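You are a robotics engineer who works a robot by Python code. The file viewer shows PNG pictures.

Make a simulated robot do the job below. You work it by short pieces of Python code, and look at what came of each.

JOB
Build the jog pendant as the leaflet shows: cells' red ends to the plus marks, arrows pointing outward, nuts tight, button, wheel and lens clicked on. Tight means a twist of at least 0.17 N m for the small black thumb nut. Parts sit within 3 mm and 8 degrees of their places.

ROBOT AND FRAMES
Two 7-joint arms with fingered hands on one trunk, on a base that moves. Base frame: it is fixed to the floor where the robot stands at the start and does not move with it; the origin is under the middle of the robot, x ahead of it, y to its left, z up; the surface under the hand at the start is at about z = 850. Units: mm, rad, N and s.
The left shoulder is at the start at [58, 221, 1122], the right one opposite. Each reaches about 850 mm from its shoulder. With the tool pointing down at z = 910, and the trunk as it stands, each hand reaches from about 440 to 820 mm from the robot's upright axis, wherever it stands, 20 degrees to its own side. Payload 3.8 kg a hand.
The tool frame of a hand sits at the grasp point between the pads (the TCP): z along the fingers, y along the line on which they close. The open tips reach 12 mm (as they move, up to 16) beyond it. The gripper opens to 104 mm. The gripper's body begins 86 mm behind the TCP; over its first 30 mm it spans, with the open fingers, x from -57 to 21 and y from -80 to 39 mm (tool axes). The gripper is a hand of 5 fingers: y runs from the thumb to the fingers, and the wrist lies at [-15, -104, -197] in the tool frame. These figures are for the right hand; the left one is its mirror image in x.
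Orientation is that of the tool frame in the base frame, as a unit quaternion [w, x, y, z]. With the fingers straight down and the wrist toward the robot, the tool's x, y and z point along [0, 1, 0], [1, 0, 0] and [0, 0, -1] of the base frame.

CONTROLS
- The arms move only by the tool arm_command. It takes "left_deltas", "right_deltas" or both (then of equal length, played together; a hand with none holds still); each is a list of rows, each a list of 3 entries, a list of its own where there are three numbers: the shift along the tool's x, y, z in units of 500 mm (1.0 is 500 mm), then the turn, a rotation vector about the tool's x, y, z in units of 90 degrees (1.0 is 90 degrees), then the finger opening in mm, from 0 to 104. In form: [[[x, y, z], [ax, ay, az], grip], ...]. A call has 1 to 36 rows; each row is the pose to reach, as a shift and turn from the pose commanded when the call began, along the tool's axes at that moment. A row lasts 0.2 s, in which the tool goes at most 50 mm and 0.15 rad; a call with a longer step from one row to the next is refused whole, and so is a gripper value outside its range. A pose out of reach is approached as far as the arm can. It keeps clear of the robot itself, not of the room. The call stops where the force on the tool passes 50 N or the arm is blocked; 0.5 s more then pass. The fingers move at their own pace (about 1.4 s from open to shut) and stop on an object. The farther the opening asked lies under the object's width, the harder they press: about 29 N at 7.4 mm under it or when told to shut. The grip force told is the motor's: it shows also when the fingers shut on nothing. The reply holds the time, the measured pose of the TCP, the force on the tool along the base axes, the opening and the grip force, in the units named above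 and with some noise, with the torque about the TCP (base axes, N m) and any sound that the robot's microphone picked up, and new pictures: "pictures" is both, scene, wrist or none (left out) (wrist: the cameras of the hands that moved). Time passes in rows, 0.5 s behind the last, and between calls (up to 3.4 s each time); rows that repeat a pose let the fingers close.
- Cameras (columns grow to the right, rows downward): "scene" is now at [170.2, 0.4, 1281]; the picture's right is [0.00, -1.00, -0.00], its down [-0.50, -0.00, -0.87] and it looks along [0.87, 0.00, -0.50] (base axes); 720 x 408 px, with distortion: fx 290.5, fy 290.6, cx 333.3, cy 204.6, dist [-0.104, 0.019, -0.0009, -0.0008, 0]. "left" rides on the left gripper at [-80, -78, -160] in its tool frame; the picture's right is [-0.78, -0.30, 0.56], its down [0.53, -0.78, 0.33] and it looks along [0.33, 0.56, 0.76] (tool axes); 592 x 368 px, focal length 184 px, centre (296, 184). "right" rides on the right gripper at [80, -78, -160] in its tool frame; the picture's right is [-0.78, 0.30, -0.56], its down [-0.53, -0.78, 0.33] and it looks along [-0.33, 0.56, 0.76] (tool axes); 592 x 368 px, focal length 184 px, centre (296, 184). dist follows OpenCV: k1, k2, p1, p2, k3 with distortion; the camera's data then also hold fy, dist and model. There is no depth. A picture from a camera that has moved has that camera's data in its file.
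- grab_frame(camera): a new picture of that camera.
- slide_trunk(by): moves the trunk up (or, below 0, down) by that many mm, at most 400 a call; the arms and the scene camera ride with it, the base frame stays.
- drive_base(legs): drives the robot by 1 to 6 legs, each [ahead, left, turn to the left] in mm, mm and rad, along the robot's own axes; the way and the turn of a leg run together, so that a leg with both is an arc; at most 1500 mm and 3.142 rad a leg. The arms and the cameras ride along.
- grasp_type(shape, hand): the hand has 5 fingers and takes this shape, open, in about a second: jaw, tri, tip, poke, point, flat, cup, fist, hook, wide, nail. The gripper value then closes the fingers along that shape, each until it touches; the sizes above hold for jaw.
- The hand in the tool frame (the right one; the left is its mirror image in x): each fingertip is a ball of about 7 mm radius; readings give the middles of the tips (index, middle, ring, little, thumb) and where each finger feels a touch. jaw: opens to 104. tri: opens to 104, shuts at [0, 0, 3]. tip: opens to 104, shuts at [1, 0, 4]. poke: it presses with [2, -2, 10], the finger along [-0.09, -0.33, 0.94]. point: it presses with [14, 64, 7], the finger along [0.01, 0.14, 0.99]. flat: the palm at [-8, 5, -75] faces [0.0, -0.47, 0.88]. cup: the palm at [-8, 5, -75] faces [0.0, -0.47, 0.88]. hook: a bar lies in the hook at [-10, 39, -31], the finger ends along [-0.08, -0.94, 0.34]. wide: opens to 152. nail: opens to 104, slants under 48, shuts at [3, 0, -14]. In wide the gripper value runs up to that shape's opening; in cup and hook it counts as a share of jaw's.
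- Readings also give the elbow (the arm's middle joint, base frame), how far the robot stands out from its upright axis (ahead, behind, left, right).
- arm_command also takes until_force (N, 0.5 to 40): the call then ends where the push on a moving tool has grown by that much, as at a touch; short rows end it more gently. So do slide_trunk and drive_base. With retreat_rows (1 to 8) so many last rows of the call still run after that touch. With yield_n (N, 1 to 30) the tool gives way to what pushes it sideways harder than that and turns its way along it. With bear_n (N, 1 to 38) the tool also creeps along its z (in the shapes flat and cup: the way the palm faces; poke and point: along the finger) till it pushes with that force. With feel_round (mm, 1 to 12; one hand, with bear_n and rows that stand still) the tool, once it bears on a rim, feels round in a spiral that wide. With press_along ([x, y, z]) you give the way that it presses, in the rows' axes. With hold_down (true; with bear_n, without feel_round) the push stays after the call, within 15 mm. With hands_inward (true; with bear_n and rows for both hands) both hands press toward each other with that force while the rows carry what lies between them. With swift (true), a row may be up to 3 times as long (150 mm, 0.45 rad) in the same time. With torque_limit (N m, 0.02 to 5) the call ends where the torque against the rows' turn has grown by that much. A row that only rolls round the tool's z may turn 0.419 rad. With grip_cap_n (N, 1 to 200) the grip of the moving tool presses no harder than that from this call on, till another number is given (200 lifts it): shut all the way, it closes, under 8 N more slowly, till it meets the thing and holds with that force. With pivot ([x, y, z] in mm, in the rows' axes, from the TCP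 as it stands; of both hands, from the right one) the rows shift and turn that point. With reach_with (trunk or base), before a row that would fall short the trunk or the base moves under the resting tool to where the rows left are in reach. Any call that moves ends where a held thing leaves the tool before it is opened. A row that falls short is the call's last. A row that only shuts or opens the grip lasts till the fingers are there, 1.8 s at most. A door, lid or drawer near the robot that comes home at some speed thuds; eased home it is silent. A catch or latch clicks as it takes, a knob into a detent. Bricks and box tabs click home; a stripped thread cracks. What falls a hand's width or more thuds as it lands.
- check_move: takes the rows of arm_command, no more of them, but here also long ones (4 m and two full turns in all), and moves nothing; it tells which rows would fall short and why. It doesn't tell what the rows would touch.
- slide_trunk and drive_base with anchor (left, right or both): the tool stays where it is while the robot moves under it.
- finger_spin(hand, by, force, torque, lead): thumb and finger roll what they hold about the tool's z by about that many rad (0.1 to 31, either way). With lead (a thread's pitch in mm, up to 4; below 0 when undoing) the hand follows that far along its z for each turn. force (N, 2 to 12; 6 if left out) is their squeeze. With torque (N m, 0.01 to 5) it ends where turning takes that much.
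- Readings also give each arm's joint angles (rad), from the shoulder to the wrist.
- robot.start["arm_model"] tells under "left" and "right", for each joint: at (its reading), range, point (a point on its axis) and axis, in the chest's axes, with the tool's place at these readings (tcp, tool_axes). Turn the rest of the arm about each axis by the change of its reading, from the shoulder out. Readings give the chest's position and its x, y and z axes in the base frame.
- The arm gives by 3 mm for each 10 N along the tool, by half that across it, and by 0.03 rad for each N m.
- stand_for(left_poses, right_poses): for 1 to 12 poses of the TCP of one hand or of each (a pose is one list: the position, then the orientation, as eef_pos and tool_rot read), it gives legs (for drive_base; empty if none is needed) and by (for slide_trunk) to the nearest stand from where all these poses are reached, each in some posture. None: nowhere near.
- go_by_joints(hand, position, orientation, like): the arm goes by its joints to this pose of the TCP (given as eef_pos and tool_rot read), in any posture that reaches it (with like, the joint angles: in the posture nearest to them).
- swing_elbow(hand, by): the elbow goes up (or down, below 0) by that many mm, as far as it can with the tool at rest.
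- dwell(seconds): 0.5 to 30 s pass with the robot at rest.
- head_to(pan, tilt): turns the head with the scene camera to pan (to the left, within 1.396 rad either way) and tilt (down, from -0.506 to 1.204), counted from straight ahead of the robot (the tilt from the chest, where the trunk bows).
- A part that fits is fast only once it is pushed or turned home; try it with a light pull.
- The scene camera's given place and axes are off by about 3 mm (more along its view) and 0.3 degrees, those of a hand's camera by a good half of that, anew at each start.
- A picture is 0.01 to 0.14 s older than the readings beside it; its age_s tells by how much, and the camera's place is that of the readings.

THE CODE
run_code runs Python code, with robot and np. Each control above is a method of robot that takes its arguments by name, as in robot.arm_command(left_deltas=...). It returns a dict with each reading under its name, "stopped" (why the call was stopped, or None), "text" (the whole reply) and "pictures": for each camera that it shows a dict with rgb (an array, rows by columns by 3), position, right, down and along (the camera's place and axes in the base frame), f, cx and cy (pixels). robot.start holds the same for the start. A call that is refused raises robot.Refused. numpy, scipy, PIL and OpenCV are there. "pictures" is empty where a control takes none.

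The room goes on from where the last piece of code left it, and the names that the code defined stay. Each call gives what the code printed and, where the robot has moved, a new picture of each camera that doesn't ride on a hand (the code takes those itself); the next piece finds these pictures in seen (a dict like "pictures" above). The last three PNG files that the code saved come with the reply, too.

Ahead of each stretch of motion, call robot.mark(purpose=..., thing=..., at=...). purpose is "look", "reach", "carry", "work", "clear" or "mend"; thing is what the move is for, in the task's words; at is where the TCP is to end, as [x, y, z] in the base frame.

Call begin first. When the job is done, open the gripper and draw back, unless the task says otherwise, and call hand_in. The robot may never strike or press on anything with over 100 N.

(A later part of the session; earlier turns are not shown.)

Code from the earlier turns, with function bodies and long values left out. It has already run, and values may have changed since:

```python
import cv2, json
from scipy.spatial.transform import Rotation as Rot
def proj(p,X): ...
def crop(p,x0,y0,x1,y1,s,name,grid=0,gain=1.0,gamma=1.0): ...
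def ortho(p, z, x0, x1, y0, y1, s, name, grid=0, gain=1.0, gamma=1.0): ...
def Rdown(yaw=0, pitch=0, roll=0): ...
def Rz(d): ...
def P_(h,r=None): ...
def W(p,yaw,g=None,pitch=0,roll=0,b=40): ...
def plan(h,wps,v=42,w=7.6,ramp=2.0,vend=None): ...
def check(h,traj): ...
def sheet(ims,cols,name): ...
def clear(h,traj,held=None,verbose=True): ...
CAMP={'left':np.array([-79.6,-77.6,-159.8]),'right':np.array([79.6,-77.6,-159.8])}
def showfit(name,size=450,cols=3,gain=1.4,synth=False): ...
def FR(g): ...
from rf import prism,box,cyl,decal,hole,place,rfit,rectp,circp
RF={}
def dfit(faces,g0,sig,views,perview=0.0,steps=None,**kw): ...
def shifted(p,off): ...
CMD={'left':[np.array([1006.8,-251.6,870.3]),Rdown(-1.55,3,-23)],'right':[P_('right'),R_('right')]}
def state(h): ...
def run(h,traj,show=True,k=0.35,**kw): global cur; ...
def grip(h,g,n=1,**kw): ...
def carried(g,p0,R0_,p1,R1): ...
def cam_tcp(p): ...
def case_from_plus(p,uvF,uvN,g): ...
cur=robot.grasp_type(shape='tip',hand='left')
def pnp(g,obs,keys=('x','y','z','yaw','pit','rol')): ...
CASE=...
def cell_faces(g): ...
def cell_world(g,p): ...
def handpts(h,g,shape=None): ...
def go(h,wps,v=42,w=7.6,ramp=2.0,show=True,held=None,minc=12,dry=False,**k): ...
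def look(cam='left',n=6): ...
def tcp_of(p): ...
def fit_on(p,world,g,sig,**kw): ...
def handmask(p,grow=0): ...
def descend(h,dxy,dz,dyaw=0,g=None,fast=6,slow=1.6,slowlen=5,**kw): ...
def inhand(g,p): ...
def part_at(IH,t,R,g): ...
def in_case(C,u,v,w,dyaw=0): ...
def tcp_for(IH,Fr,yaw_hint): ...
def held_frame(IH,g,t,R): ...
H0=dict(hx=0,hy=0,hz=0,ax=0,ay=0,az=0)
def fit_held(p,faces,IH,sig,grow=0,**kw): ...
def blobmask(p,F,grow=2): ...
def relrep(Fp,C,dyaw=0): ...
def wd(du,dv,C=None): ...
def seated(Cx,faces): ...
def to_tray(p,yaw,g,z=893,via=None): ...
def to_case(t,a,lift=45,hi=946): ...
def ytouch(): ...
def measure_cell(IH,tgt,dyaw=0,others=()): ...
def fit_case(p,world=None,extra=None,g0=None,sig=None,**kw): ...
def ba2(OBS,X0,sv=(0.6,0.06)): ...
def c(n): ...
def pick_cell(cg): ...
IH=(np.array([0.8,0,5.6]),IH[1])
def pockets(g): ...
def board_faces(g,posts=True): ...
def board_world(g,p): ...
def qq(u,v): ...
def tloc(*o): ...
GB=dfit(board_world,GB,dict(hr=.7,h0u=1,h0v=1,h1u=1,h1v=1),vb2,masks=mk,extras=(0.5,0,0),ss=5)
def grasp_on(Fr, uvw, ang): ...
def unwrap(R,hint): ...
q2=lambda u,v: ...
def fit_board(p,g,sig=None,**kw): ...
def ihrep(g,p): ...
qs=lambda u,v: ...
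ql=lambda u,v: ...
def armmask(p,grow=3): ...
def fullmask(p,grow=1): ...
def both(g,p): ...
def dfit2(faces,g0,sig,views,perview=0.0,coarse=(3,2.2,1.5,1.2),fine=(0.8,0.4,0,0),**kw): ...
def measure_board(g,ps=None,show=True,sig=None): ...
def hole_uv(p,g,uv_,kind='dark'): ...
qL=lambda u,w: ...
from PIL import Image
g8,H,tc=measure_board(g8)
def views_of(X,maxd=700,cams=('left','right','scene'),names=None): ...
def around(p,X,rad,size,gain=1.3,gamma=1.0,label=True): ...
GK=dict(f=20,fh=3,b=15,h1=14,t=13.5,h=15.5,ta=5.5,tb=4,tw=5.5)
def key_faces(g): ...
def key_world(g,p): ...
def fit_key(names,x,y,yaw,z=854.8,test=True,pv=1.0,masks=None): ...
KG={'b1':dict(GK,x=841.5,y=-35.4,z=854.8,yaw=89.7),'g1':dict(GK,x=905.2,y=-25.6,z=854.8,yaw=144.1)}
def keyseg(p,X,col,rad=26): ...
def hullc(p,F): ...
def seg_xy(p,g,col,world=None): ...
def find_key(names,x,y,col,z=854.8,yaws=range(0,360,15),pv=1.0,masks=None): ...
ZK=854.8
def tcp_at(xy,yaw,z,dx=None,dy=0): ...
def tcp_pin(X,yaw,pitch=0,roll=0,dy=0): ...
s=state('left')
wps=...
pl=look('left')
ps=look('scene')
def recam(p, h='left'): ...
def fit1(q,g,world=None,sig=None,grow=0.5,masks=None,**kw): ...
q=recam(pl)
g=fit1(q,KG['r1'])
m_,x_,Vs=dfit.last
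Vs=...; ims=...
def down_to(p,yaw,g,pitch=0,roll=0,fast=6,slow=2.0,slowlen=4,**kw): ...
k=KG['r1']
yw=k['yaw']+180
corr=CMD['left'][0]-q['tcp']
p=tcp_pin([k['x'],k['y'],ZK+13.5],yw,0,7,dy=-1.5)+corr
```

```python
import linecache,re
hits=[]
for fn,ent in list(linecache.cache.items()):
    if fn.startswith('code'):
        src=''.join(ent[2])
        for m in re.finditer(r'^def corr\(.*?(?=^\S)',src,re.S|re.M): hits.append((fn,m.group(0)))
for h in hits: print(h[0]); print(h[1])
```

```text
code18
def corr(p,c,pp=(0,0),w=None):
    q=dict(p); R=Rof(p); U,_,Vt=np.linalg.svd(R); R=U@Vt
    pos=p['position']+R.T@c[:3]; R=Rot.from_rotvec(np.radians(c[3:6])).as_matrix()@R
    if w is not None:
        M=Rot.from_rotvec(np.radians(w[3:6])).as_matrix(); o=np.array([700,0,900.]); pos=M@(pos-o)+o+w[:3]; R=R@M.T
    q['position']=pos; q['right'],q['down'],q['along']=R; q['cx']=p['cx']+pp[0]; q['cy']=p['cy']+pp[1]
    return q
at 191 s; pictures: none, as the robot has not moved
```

```python
exec(hits[-1][1])
def audit():
    bad=set()
    for fn,ent in list(linecache.cache.items()):
        if fn.startswith('code'):
            for m in re.finditer(r'^def (\w+)\(',''.join(ent[2]),re.M):
                if m.group(1) in globals() and not callable(globals()[m.group(1)]): bad.add(m.group(1))
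    print('overwritten:',bad)
audit()
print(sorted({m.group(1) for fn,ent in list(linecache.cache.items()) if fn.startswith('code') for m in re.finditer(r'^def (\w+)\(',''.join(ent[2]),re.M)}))
pl2=look('left'); q2=recam(pl2); g=fit1(q2,k); print('key centre in tool',inhand(g,q2)[0].round(1),cur['left_fingertips'])
Image.fromarray(crop(pl2,250,160,350,250,10,None,gain=1.8)).save('l.png')
```

```text
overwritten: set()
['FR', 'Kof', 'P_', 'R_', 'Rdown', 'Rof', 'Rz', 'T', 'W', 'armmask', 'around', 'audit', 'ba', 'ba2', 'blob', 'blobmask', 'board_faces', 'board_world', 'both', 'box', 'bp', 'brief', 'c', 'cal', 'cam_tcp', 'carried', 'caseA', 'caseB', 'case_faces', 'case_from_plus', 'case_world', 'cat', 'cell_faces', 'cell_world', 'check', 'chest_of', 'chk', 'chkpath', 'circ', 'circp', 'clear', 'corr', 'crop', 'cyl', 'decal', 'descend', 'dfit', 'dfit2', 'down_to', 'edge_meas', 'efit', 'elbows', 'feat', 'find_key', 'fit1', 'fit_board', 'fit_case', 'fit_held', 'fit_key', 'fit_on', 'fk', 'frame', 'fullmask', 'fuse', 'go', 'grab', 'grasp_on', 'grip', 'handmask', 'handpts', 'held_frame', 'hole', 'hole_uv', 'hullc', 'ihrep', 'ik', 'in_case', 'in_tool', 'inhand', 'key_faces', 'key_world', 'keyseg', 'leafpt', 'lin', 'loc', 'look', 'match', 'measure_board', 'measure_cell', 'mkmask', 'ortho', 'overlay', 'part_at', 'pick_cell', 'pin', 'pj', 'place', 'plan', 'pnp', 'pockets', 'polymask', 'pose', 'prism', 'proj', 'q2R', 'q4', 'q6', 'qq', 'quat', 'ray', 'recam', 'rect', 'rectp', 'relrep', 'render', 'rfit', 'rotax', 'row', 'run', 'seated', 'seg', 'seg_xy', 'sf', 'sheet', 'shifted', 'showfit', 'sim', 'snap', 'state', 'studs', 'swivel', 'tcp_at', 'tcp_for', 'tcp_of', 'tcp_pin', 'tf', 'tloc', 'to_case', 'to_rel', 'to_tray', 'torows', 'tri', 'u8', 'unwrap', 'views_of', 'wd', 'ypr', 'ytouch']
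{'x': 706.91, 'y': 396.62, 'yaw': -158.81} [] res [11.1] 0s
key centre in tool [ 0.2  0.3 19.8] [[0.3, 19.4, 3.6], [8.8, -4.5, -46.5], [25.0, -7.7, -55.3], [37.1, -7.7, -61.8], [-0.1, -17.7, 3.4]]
at 191 s; pictures: l.png
```

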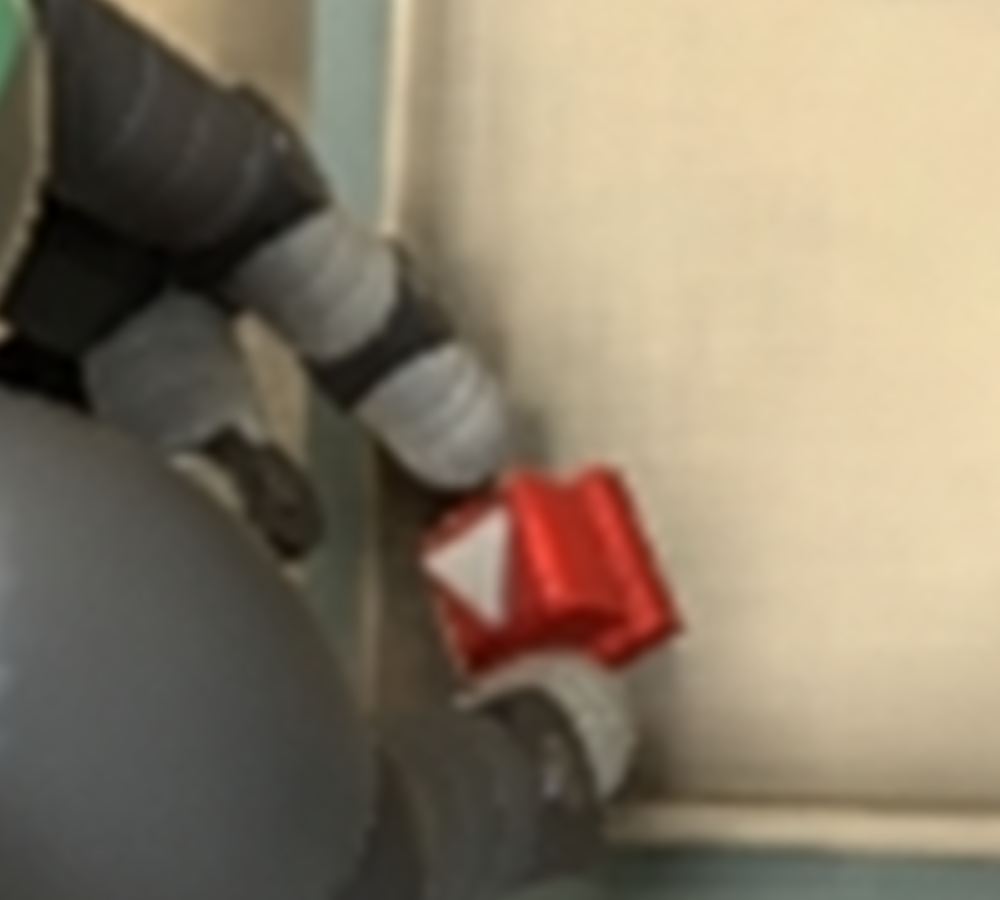

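```python
s=state('left'); print(s)
tr=[]
for dz,gg in ((0,17),(1.0,12),(1.4,0),(1.4,0),(1.4,0)):
    t=s.copy(); t[2]-=dz; t[6]=gg; t[:3]+=Rdown(*s[3:6])@np.array([0.6,0.2,0])*min(dz,1); tr.append(t)
r=run('left',np.array(tr),k=0.15,grip_cap_n=10)
print(cur['left_fingertips'])
pl2=look('left'); q2=recam(pl2); g=fit1(q2,g,sig=dict(x=2,y=2,z=1,yaw=6,pit=3,rol=3)); IH=inhand(g,q2); print('key centre in tool',IH[0].round(1),(IH[0]+IH[1]@[0,0,13.5]).round(1))
sheet([crop(pl2,265,175,335,245,10,None,gain=1.8),dfit.last[2][0].show(key_world(g,None),700,1.6)],2,'l.png')
```

```text
[706.52 395.66 872.77  20.95   0.03   7.05  24.  ]
t=192.9 stop=None
 left: p=[707.4, 394.6, 872.1] ypr=[21.1, 0.2, 7.1] F=[-1.1, -0.5, 2.2] T=[0.01, 0.0, -0.01] w=16.8 gf=9.6 elbow=[281.8, 354.0, 1064.2]
 EXTRA: left_mean force: [0.24, -0.23, 2.64] | left_touch: [[-1.7, 7.5, 3.4], -, -, -, [0.5, -7.7, 1.9]] | right_mean force: [0.25, 0.34, 0.0]
[[-1.1, 12.9, 2.5], [7.4, -2.6, -57.3], [24.8, -6.4, -64.0], [36.4, -6.8, -70.1], [0.1, -12.8, 2.2]]
Traceback (most recent call last):
  File "code134", line 7, in <module>
    pl2=look('left'); q2=recam(pl2); g=fit1(q2,g,sig=dict(x=2,y=2,z=1,yaw=6,pit=3,rol=3)); IH=inhand(g,q2); print('key centre in tool',IH[0].round(1),(IH[0]+IH[1]@[0,0,13.5]).round(1))
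                                       ~~~~^^^^^^^^^^^^^^^^^^^^^^^^^^^^^^^^^^^^^^^^^^^^^^
  File "code130", line 8, in fit1
    return dfit(world or key_world,g,sig or dict(x=2,y=2,yaw=6),[q],masks={q['name']:m},steps=dict(yaw=1,pit=1,rol=1),extras=kw.pop('extras',(1.5,1.0,0.6,0.3,0,0)),**kw)
  File "code34", line 6, in dfit
    x0=np.r_[[g0[k] for k in keys],np.zeros(3*nv)]; sg=np.r_[[sig[k] for k in keys],[perview]*(3*nv)]
              ~~^^^
KeyError: 'pit'
at 193 s; pictures: scene
```

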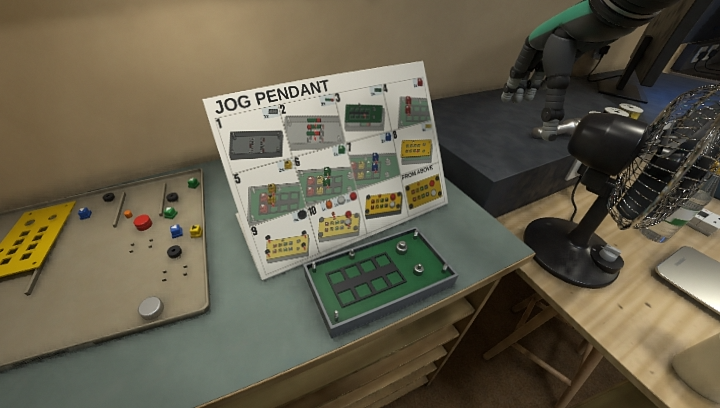

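```python
GK.update(pit=0,rol=0)
for kk in KG: KG[kk].update(pit=0,rol=0)
g.update(pit=0,rol=0)
g=fit1(q2,g,sig=dict(x=2,y=2,z=0.7,yaw=6,pit=3,rol=3)); IH=inhand(g,q2); print('key centre in tool',IH[0].round(1),(IH[0]+IH[1]@[0,0,13.5]).round(1))
sheet([crop(pl2,265,175,335,245,10,None,gain=1.8),dfit.last[2][0].show(key_world(g,None),700,1.6)],2,'l.png')
print(H0)
gb=dict(g8,z=876.7,pit=0,rol=0)
gb=dfit2(both,gb,dict(x=1,y=1,z=1,yaw=1,pit=1,rol=1),[ps],perview=1.5,steps=dict(yaw=.15,pit=.15,rol=.2,cyaw=.15),ss=4); showfit('a.png',900,1,1.4)
relrep(FR(gb),dict(CASE,x=gb['cx'],y=gb['cy'],z=gb['cz'],yaw=gb['cyaw']))
```

```text
{'x': 707.58, 'y': 396.19, 'z': 855.55, 'yaw': -159.67, 'pit': -0.59, 'rol': -1.45} [] res [11.2] 1s
key centre in tool [-1.9  0.8 17.1] [-0.4  0.5  3.7]
{'hx': 0, 'hy': 0, 'hz': 0, 'ax': 0, 'ay': 0, 'az': 0}
{'x': 574.84, 'y': -339.16, 'z': 876.61, 'yaw': -2.45, 'pit': 0.08, 'rol': 0.12} [ 0.26 -0.45 -0.  ] res [9.5] 7s
offs {'S75': [0.5, -0.39, 0.17]}
part in case frame uvw [ 0.06 -0.05 22.91] ypr [0.4 0.1 0.1]
at 193 s; pictures: l.png, a.png
```

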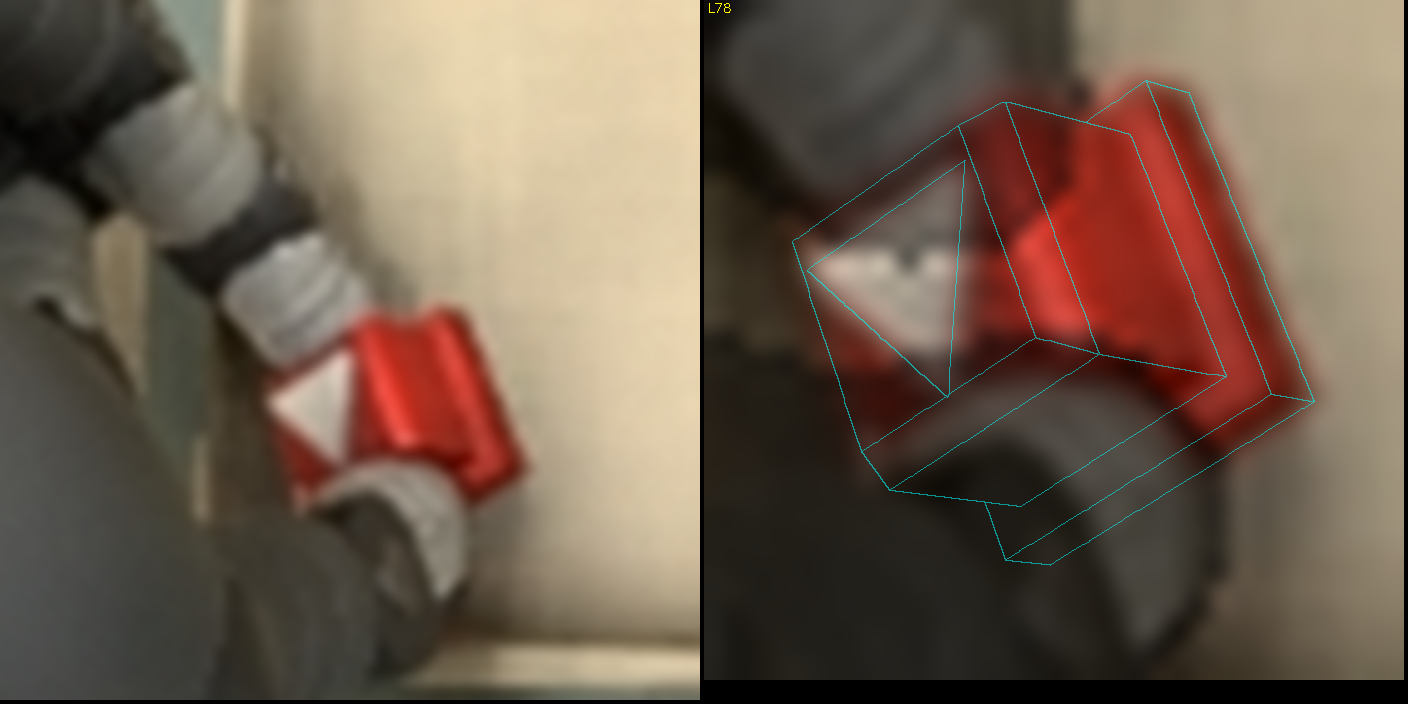

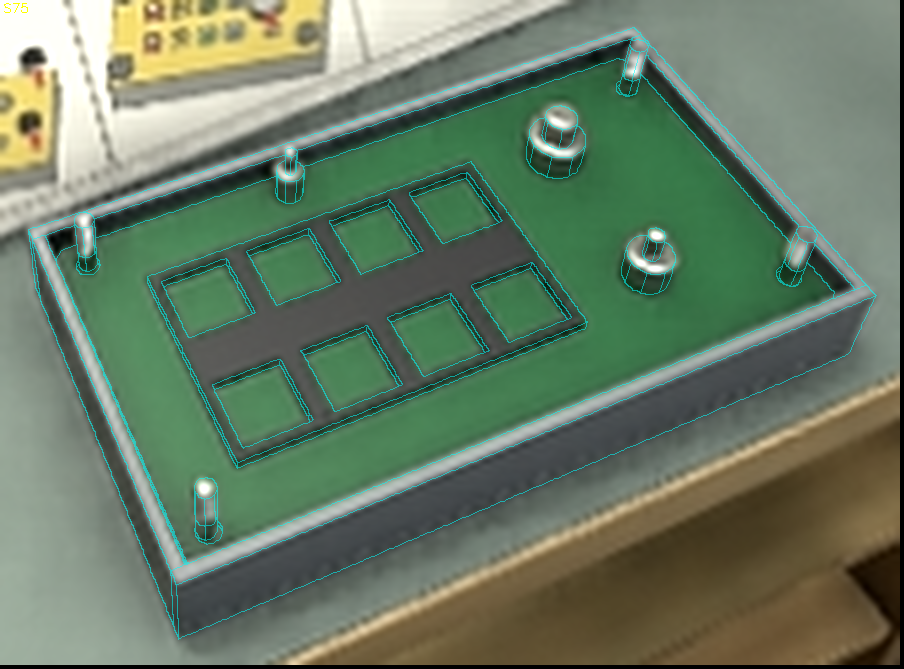

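```python
BOARD=dict(GB,x=574.8,y=-339.3,z=876.6,yaw=-2.55,pit=0,rol=0)
KF=key_faces(GK)
def slot(col,row,w=0,B=None):
    # col 0..3, row +1 far / -1 near
    return in_case(B or BOARD,-68+28*col,19*row,w,0 if row>0 else 180)
def carry_wps(t,a,hi=946,lift=45):
    s=state('left'); f=lambda k:s[3:6]+(a-s[3:6])*k
    def Wk(p,k,b): e=f(k); return W(p,e[0],None,e[1],e[2],b=b)
    w=[Wk(s[:3]+[0,0,lift],0,20)]
    if s[1]>200: w+=[Wk([max(755,min(s[0]-60,800)),120,hi+4],0.3,80)]
    elif s[0]>900: w+=[Wk([800,min(s[1],40)*0.5-20,hi+4],0.25,60)]
    w+=[Wk([712,-68,hi],0.5,60),Wk([622,-190,hi],0.78,60),Wk(t+[0,4,max(30,hi-10-t[2])],0.98,22),Wk(t,1,0)]
    return w
IH=inhand(dict(g,pit=0,rol=0,z=855.2),q2)
t,a=tcp_for(IH,slot(0,-1,8),0); print(t,a)
wps=carry_wps(t,a)
tr=go('left',wps,dry=True)
```

```text
[ 558.02 -270.74  902.19] [-1.96  0.15  7.17]
clear leaf-hand,leaf-arm,back,left [ 31. 156. 316.  24.] held [] elbow zmin 1065.0 end [ 643.  -14. 1152.] rows 21 every row is in reach
at 193 s; pictures: scene
```

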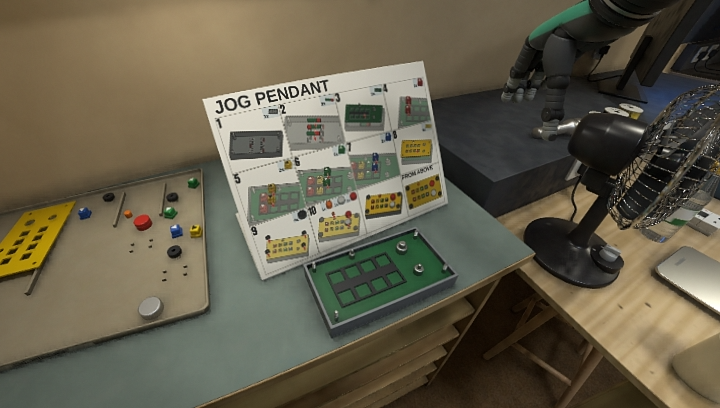

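```python
robot.mark(purpose='carry',thing='red key into its pocket',at=(t-[0,0,8]).round(1).tolist())
r=go('left',wps); print(cur['left_fingertips'])
pl=look('left'); ps=look('scene')
Image.fromarray(crop(pl,200,100,480,330,4.5,None,gain=1.5)).save('l.png')
Image.fromarray(crop(ps,290,220,470,345,6,None,gain=1.6)).save('s.png')
```

```text
t=197.6 stop=None
 left: p=[555.7, -269.7, 903.0] ypr=[-2.1, 0.4, 7.0] F=[0.4, 0.3, 0.6] T=[-0.01, 0.02, 0.0] w=16.2 gf=10.2 elbow=[627.7, -25.6, 1220.6]
 EXTRA: left_touch: [[-1.4, 8.3, 3.0], -, -, -, [-1.0, -8.4, 1.9]]
[[-1.1, 12.9, 2.5], [8.4, -2.5, -58.1], [25.8, -5.3, -64.5], [36.7, -6.4, -70.0], [0.1, -12.8, 2.2]]
at 198 s; pictures: scene, l.png, s.png
```

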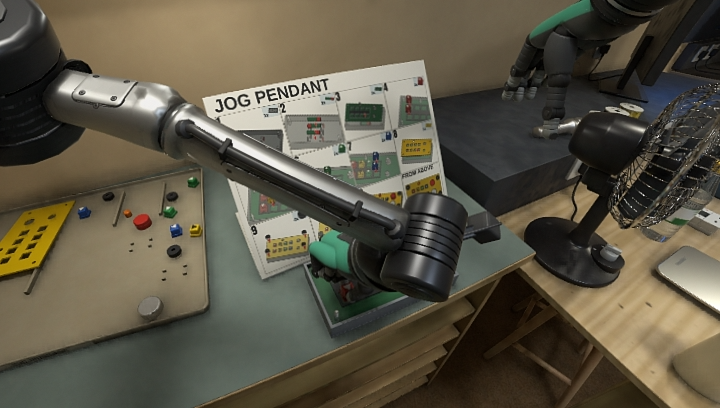

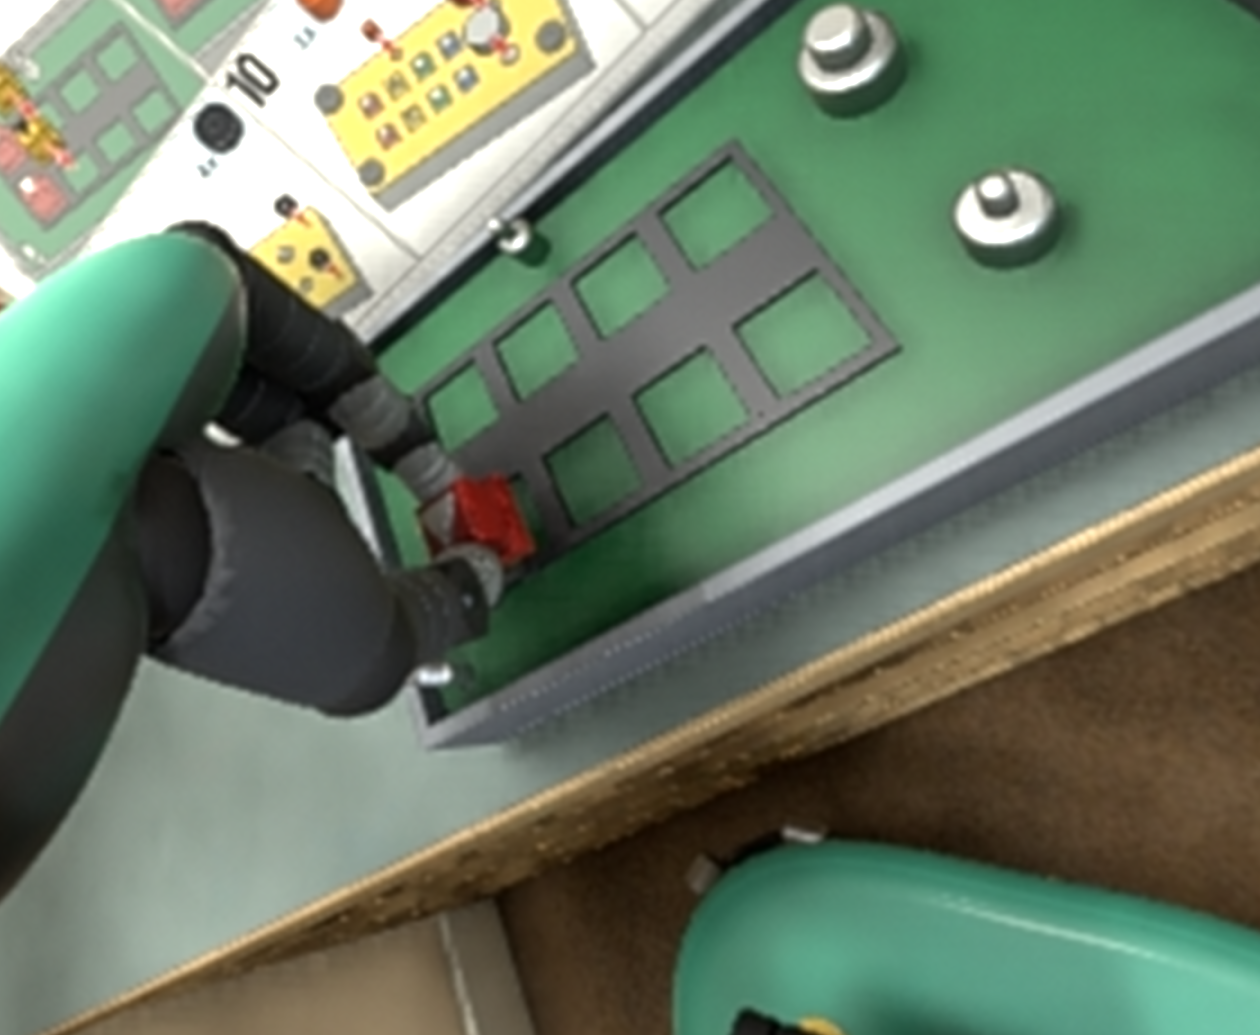

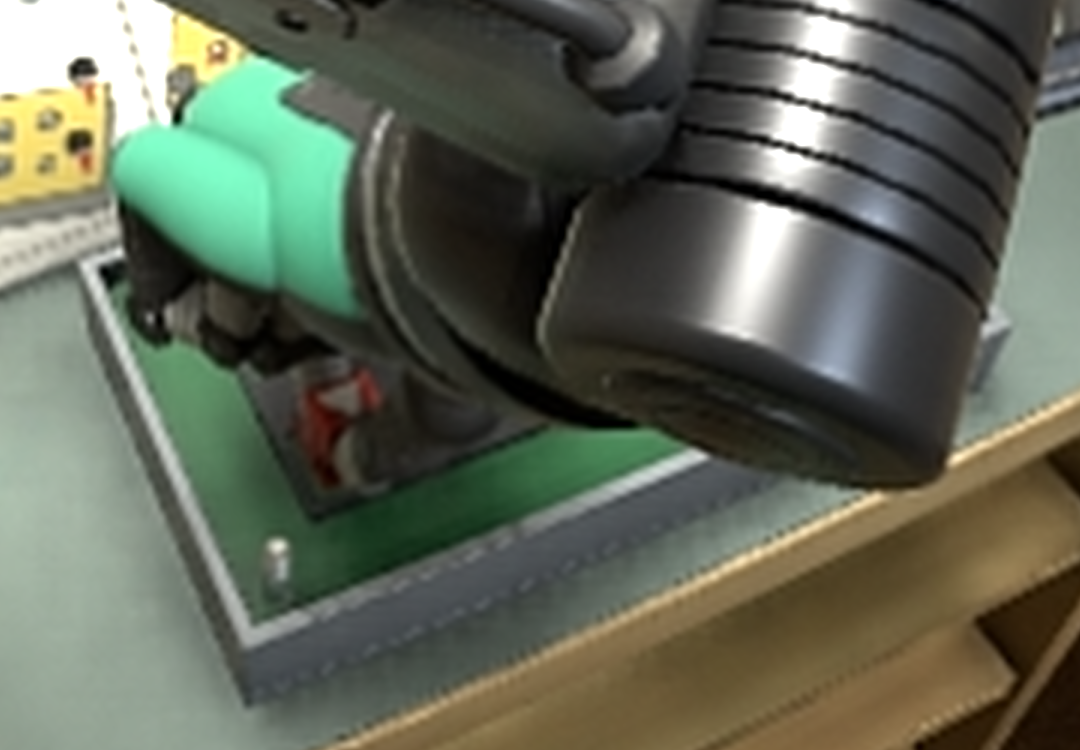

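```python
def frame_only(g,p=None):
    F=[f for f in board_faces(g) if f[1] in('frame','post')]+decal(rectp(0,0,400,300),-0.05,'pcb','pcb')
    return place(F,FR(g))
def frame_focus(g,p=None): return place([f for f in board_faces(g) if f[1] in('frame','post')],FR(g))
PLACED={}
def placed_faces(B): return [(v,m+kk,gname+kk,e) for kk,(col,row) in PLACED.items() for v,m,gname,e in place(KF,slot(col,row,0,B))]
def onlymask(p,F,grow):
    m=np.zeros(p['rgb'].shape[:2],np.uint8)
    for f in F: cv2.fillConvexPoly(m,cv2.convexHull(np.int32(np.round(RF['pj'](p,f[0])[0]))),1)
    return cv2.dilate(m,np.ones((2*grow+1,2*grow+1),np.uint8))>0
def heldmask(p,F,grow=0):
    t,R=cam_tcp(p); tips=np.array(p['read']['left_fingertips']); th=proj(p,t+tips[4]@R.T)
    m=handmask(p,grow); b=blobmask(p,F,0); tm=np.zeros(m.shape,np.uint8)
    for kk in np.linspace(0,1,10):
        z=th+kk*np.array([-22,9]); cv2.circle(tm,(int(z[0]*4),int(z[1]*4)),int((8.3+3*kk+grow)*4),1,-1,8,2)
    return (m&~b)|(tm>0)
def rel_key(p,IH,col,row,sig=None,show=True):
    t,R=cam_tcp(p); Fk=place(KF,(t+R@IH[0],R@IH[1]))
    m=handmask(p,1.5)|blobmask(p,Fk,3)|~onlymask(p,frame_focus(BOARD),6)
    for kk,(cc,rr) in PLACED.items(): m|=blobmask(p,place(KF,slot(cc,rr)),3)
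    B=dfit(frame_only,BOARD,dict(x=2,y=2,z=2,yaw=0.4,pit=0.3,rol=0.3),[p],masks={p['name']:m},focus=frame_focus,steps=dict(yaw=.2,pit=.2,rol=.2),extras=(2,1.5,0.8,0.3,0,0),ss=4)
    ims=[dfit.last[2][0].show(frame_only(B),600,1.4)]
    g=dfit(lambda g,p:place(KF,held_frame(IH,g,t,R)[:2]),H0,sig or dict(hx=1.0,hy=0.35,hz=0.5,ax=2,ay=5,az=4),[p],masks={p['name']:heldmask(p,Fk)},steps=dict(ax=1,ay=1,az=1),extras=(1,0.6,0.3,0,0))
    o,Rw,IH2=held_frame(IH,g,t,R); ims.append(dfit.last[2][0].show(place(KF,(o,Rw)),450,1.8))
    if show: sheet(ims,2,'a.png')
    so,sR=slot(col,row,0,B); d=FR(B)[1].T@(o-so); e=Rot.from_matrix(FR(B)[1].T@Rw@Rz(0 if row>0 else 180)).as_euler('ZYX',degrees=True)
    print('key - pocket uvw',d.round(2),'ypr',e.round(1),'| axis at grip in tool',(IH2[0]+IH2[1]@[0,0,13.5]).round(1))
    return B,IH2,d,e
B,IH2,d,e=rel_key(pl,IH,0,-1)
```

```text
{'x': 574.59, 'y': -338.23, 'z': 876.92, 'yaw': -2.48, 'pit': 0.24, 'rol': -0.22} [] res [10.7] 4s
{'hx': -0.62, 'hy': 0.09, 'hz': -0.03, 'ax': -0.14, 'ay': 0.69, 'az': 0.84} [] res [12.3] 1s
key - pocket uvw [-0.14 -2.18  9.2 ] ypr [-1.1  0.3  0.4] | axis at grip in tool [-1.1  0.9  4. ]
at 198 s; pictures: a.png
```

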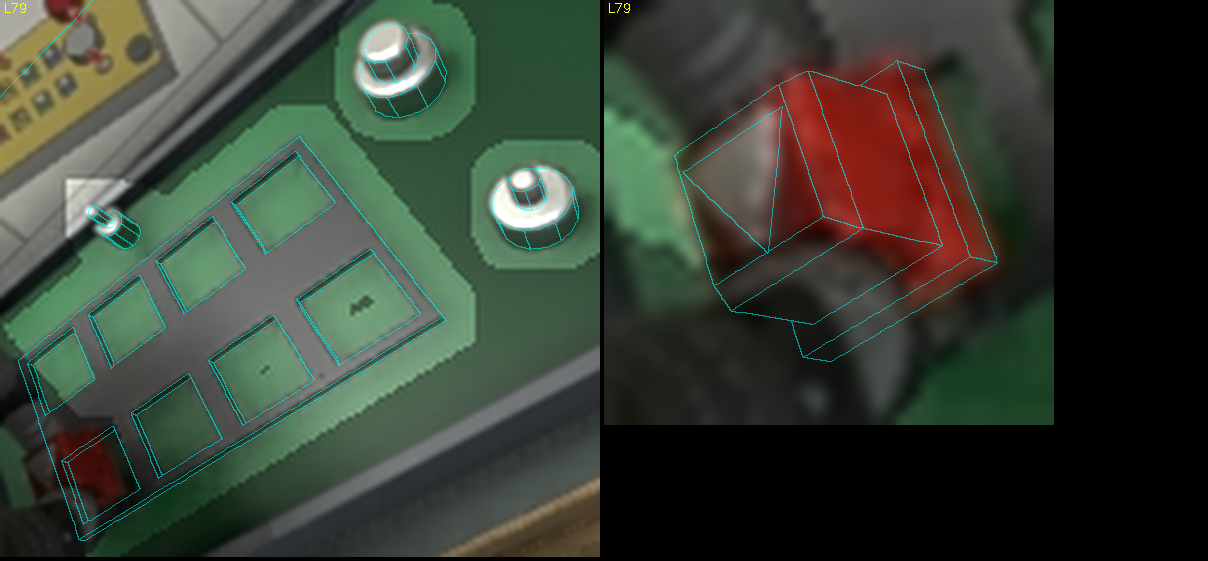

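```python
def centred(IH,p):
    # slide the key along the line of sight till its axis lies midway between the tips
    tips=np.array(p['read']['left_fingertips'])[[0,4]]; ym=tips[:,1].mean(); a=IH[0]+IH[1]@[0,0,13.5]
    los=a-CAMP['left']; los/=np.linalg.norm(los); return (IH[0]+los*(ym-a[1])/los[1],IH[1])
B,IH3,d3,e3=rel_key(pl,centred(IH2,pl),0,-1,sig=dict(hx=1.0,hy=0.1,hz=1.0,ax=2,ay=5,az=4),show=False)
gs=dfit2(both,dict(gb),dict(cx=.01),[ps],perview=2.0,masks={ps['name']:armmask(ps)},ss=4,verbose=False); off=dfit.off[ps['name']]; qs=shifted(ps,off)
ims=[]
for dd,ee in ((d,e),(d3,e3)):
    so,sR=slot(0,-1,0,gb); Fk=place(KF,(so+FR(gb)[1]@dd,sR@Rz(ee[0])))
    v=RF['View'](qs,Fk,None,margin=10); ims.append(v.show(Fk+frame_only(gb),600,2.2))
ims.append(dfit.last[2][0].show(dfit.last[0](dfit.last[1],dfit.last[2][0].p),600,1.5))
sheet(ims,3,'a.png')
```

```text
{'x': 574.59, 'y': -338.23, 'z': 876.92, 'yaw': -2.48, 'pit': 0.25, 'rol': -0.22} [] res [10.7] 4s
{'hx': -0.23, 'hy': 0.02, 'hz': -0.17, 'ax': -0.27, 'ay': -0.34, 'az': 0.25} [] res [12.0] 1s
key - pocket uvw [ 1.15 -3.   10.96] ypr [-1.4 -0.1  0.6] | axis at grip in tool [-2.   0.   2.1]
offs {'S80': [0.03, -0.41, 0.73]}
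Traceback (most recent call last):
  File "code139", line 10, in <module>
    v=RF['View'](qs,Fk,None,margin=10); ims.append(v.show(Fk+frame_only(gb),600,2.2))
                                                   ~~~~~~^^^^^^^^^^^^^^^^^^^^^^^^^^^
KeyError: ('frame', 'frt')
at 198 s; pictures: none, as the robot has not moved
```

```python
ims=[]
for dd,ee in ((d,e),(d3,e3)):
    so,sR=slot(0,-1,0,gb); Fk=place(KF,(so+FR(gb)[1]@dd,sR@Rz(ee[0])))
    v=RF['View'](qs,Fk+frame_only(gb),None,margin=10,focus=Fk); ims.append(v.show(Fk+frame_only(gb),600,2.4))
sheet(ims,2,'a.png')
so,sR=slot(0,-1,0,gb); o=so+FR(gb)[1]@d; g=dict(GK,x=o[0],y=o[1],z=o[2],yaw=gb['yaw']+180-1.2)
```

```text
at 198 s; pictures: a.png
```

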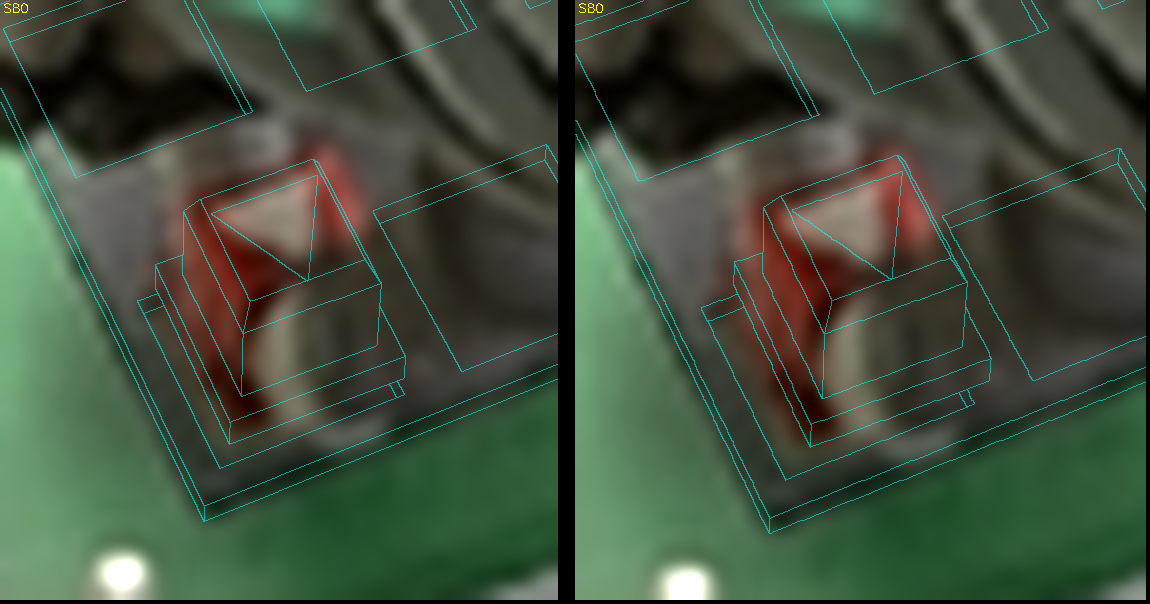

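```python
def lower_key(d,e,over=1.2,**kw):
    s=state('left'); p=s[:3].copy(); p[:2]-=wd(d[0],d[1]); p[2]-=d[2]+over
    return down_to(p,s[3]-e[0],0,s[4],s[5],fast=2.6,slow=1.5,slowlen=6,until_force=3,k=0.1,**kw)
r=lower_key([0.3,-2.4,9.8],[-1.2]); print(cur['left_fingertips'])
pl=look('left'); B,IH4,d,e=rel_key(pl,IH2,0,-1)
```

```text
t=199.5 stop=stopped in row 6 (left hand): the force on the tool changed by as much as was asked; the commanded pose now lies on the row's line, as far along as the tool got
 left: p=[558.3, -270.2, 894.7] ypr=[-1.0, 0.2, 6.9] F=[-0.1, -0.2, 1.8] T=[-0.01, -0.02, 0.0] w=16.2 gf=10.0 elbow=[628.4, -26.4, 1212.4]
 EXTRA: left_touch: [[0.0, 8.3, 3.1], -, -, -, [0.1, -7.7, 2.2]] | stopped in row 6 (left hand): the force on the tool changed by as much as was asked; the commanded pose now lies on the row's line, as far along as the tool got
[[-1.1, 12.9, 2.5], [8.4, -2.5, -58.1], [25.8, -5.3, -64.5], [36.7, -6.4, -70.0], [0.1, -12.8, 2.2]]
{'x': 575.77, 'y': -339.4, 'z': 876.22, 'yaw': -2.51, 'pit': 0.21, 'rol': -0.1} [] res [10.7] 4s
{'hx': 0.33, 'hy': 0.0, 'hz': -0.11, 'ax': -0.18, 'ay': -0.5, 'az': 0.58} [] res [8.1] 0s
key - pocket uvw [ 0.01  0.99 -0.52] ypr [-0.7 -0.2  0.4] | axis at grip in tool [-0.6  0.9  3.9]
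at 200 s; pictures: scene, a.png
```

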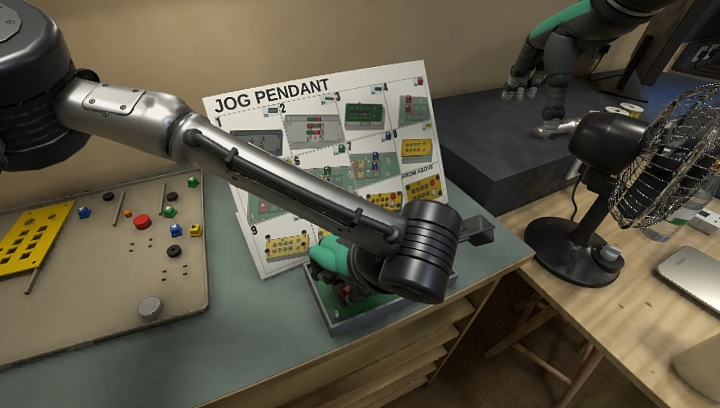

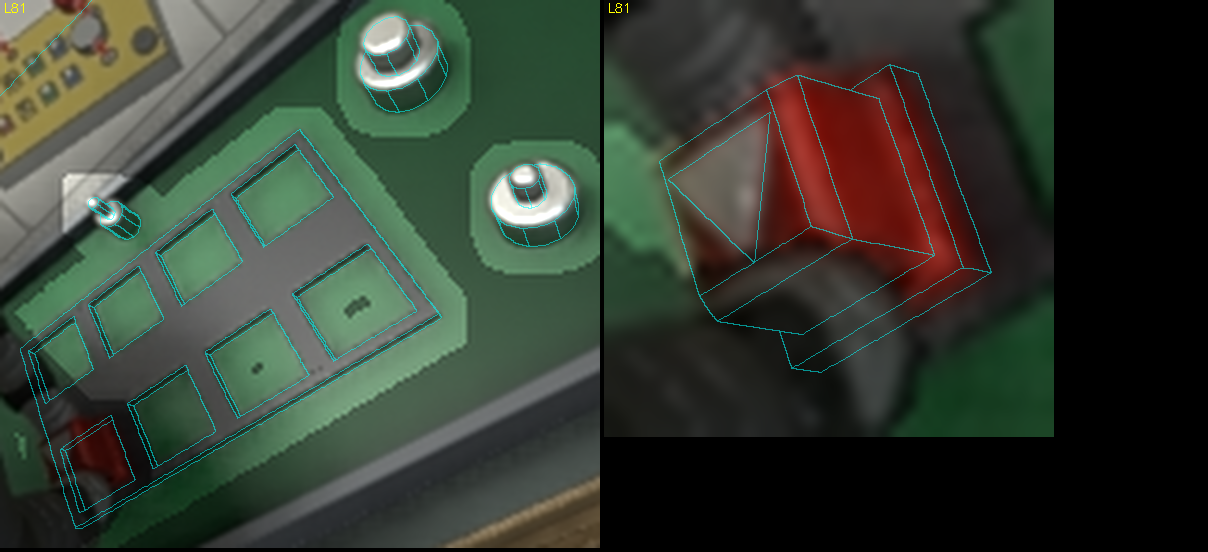

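```python
PLACED['r1']=(0,-1)
def reach_wps(p,yaw,g,pitch=0,roll=0,hi=946,lift=36,app=28):
    s=state('left'); a=np.array([yaw,pitch,roll]); f=lambda k:s[3:6]+(a-s[3:6])*k
    def Wk(p,k,b): e=f(k); return W(p,e[0],g,e[1],e[2],b=b)
    w=[W(s[:3]+[0,0,lift],s[3],None,s[4],s[5],b=16)]
    far=p[1]>200
    w+=[Wk([622,-190,hi],0.15 if far else 0.3,60),Wk([712,-68,hi],0.33 if far else 0.62,60)]
    if far: w+=[Wk([max(755,min(p[0]-80,800)),120,hi+2],0.6,80)]
    w+=[Wk(p+[0,0,app],0.99,24),Wk(p,1,0)]
    return w
k=KG['r2']; yw=k['yaw']-90; p=tcp_pin([k['x'],k['y'],890],yw)
wps=reach_wps(p,yw,28)
tr=plan('left',wps); print(check('left',tr)); o=clear('left',tr)
```

```text
every row is in reach
min clear: leaf-hand, leaf-arm, backwall, leftwall, table, [ikerr max], held: leaf, wall, table [ 27. 156. 132.  41.  31.   0.] ikmax 0.0 argmin [ 5  8 20 20 21  0] n 22 elbow end [ 530.  326. 1110.]
at 200 s; pictures: scene
```

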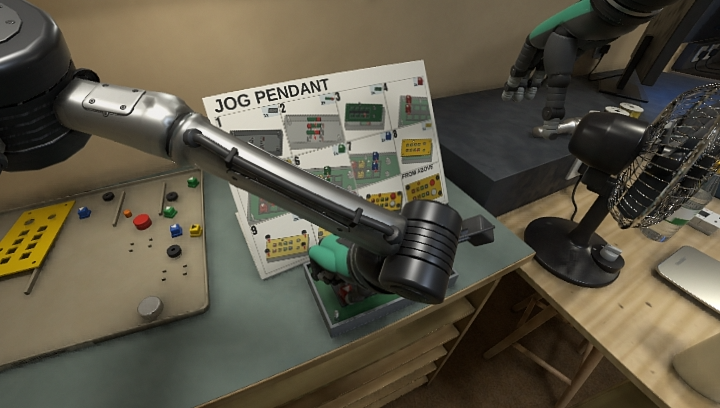

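```python
def release(thing,g=24):
    s=state('left'); robot.mark(purpose='clear',thing=thing,at=(s[:3]+[0,0,36]).round(1).tolist())
    r=grip('left',g,1,show=False); print('open',r['left_grip_width'],r['left_force'],r['left_touch'],r['stopped'])
release('red key')
robot.mark(purpose='reach',thing='second red key',at=(p-[0,0,22]).round(1).tolist())
r=go('left',reach_wps(p,yw,28)); print(cur['left_fingertips'])
pl=look('left'); ps=look('scene'); q=recam(pl)
g=fit1(q,k); 
sheet([crop(pl,240,140,380,260,5,None,gain=1.4),dfit.last[2][0].show(key_world(g,None),600,1.4)],2,'l.png')
Image.fromarray(crop(ps,290,220,470,345,6,None,gain=1.6)).save('s.png')
```

```text
Traceback (most recent call last):
  File "code143", line 4, in <module>
    release('red key')
    ~~~~~~~^^^^^^^^^^^
  File "code143", line 3, in release
    r=grip('left',g,1,show=False); print('open',r['left_grip_width'],r['left_force'],r['left_touch'],r['stopped'])
                                                                                     ~^^^^^^^^^^^^^^
KeyError: 'left_touch'
at 201 s; pictures: scene
```

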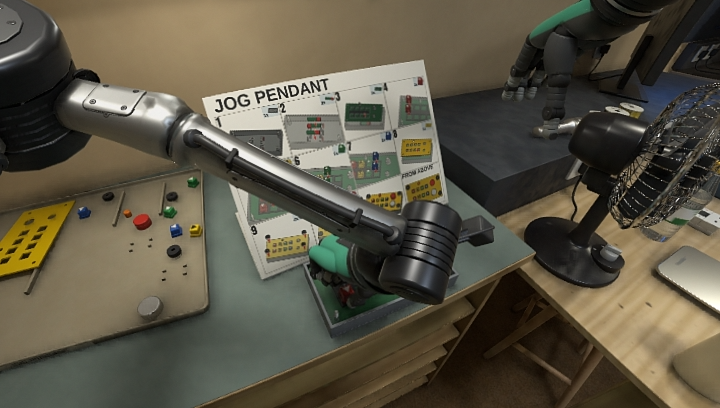

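```python
def release(thing,g=24):
    s=state('left'); robot.mark(purpose='clear',thing=thing,at=(s[:3]+[0,0,36]).round(1).tolist())
    r=grip('left',g,1,show=False); print('open',r['left_grip_width'],r['left_force'],r.get('left_touch'),r['stopped'])
print(cur['left_grip_width'],cur['left_fingertips'])
robot.mark(purpose='reach',thing='second red key',at=(p-[0,0,22]).round(1).tolist())
r=go('left',reach_wps(p,yw,28)); print(cur['left_fingertips'])
pl=look('left'); ps=look('scene'); q=recam(pl)
g=fit1(q,k); 
sheet([crop(pl,240,140,380,260,5,None,gain=1.4),dfit.last[2][0].show(key_world(g,None),600,1.4)],2,'l.png')
Image.fromarray(crop(ps,290,220,470,345,6,None,gain=1.6)).save('s.png')
```

```text
25.9 [[-0.8, 18.5, 3.7], [8.3, -4.6, -49.8], [25.2, -6.1, -59.7], [37.0, -7.7, -65.1], [-0.4, -18.8, 2.7]]
t=205.9 stop=None
 left: p=[944.2, 365.2, 894.9] ypr=[43.6, 0.3, 0.1] F=[-0.1, 0.2, 0.4] T=[-0.03, 0.03, -0.01] w=29.8 gf=0.1 elbow=[528.6, 325.2, 1111.4]
[[0.7, 20.6, 4.0], [8.1, -2.8, -47.7], [24.7, -6.9, -54.4], [36.1, -8.0, -62.2], [0.9, -21.6, 3.0]]
{'x': 943.35, 'y': 362.06, 'yaw': 133.6} [] res [8.0] 1s
at 206 s; pictures: scene, l.png, s.png
```

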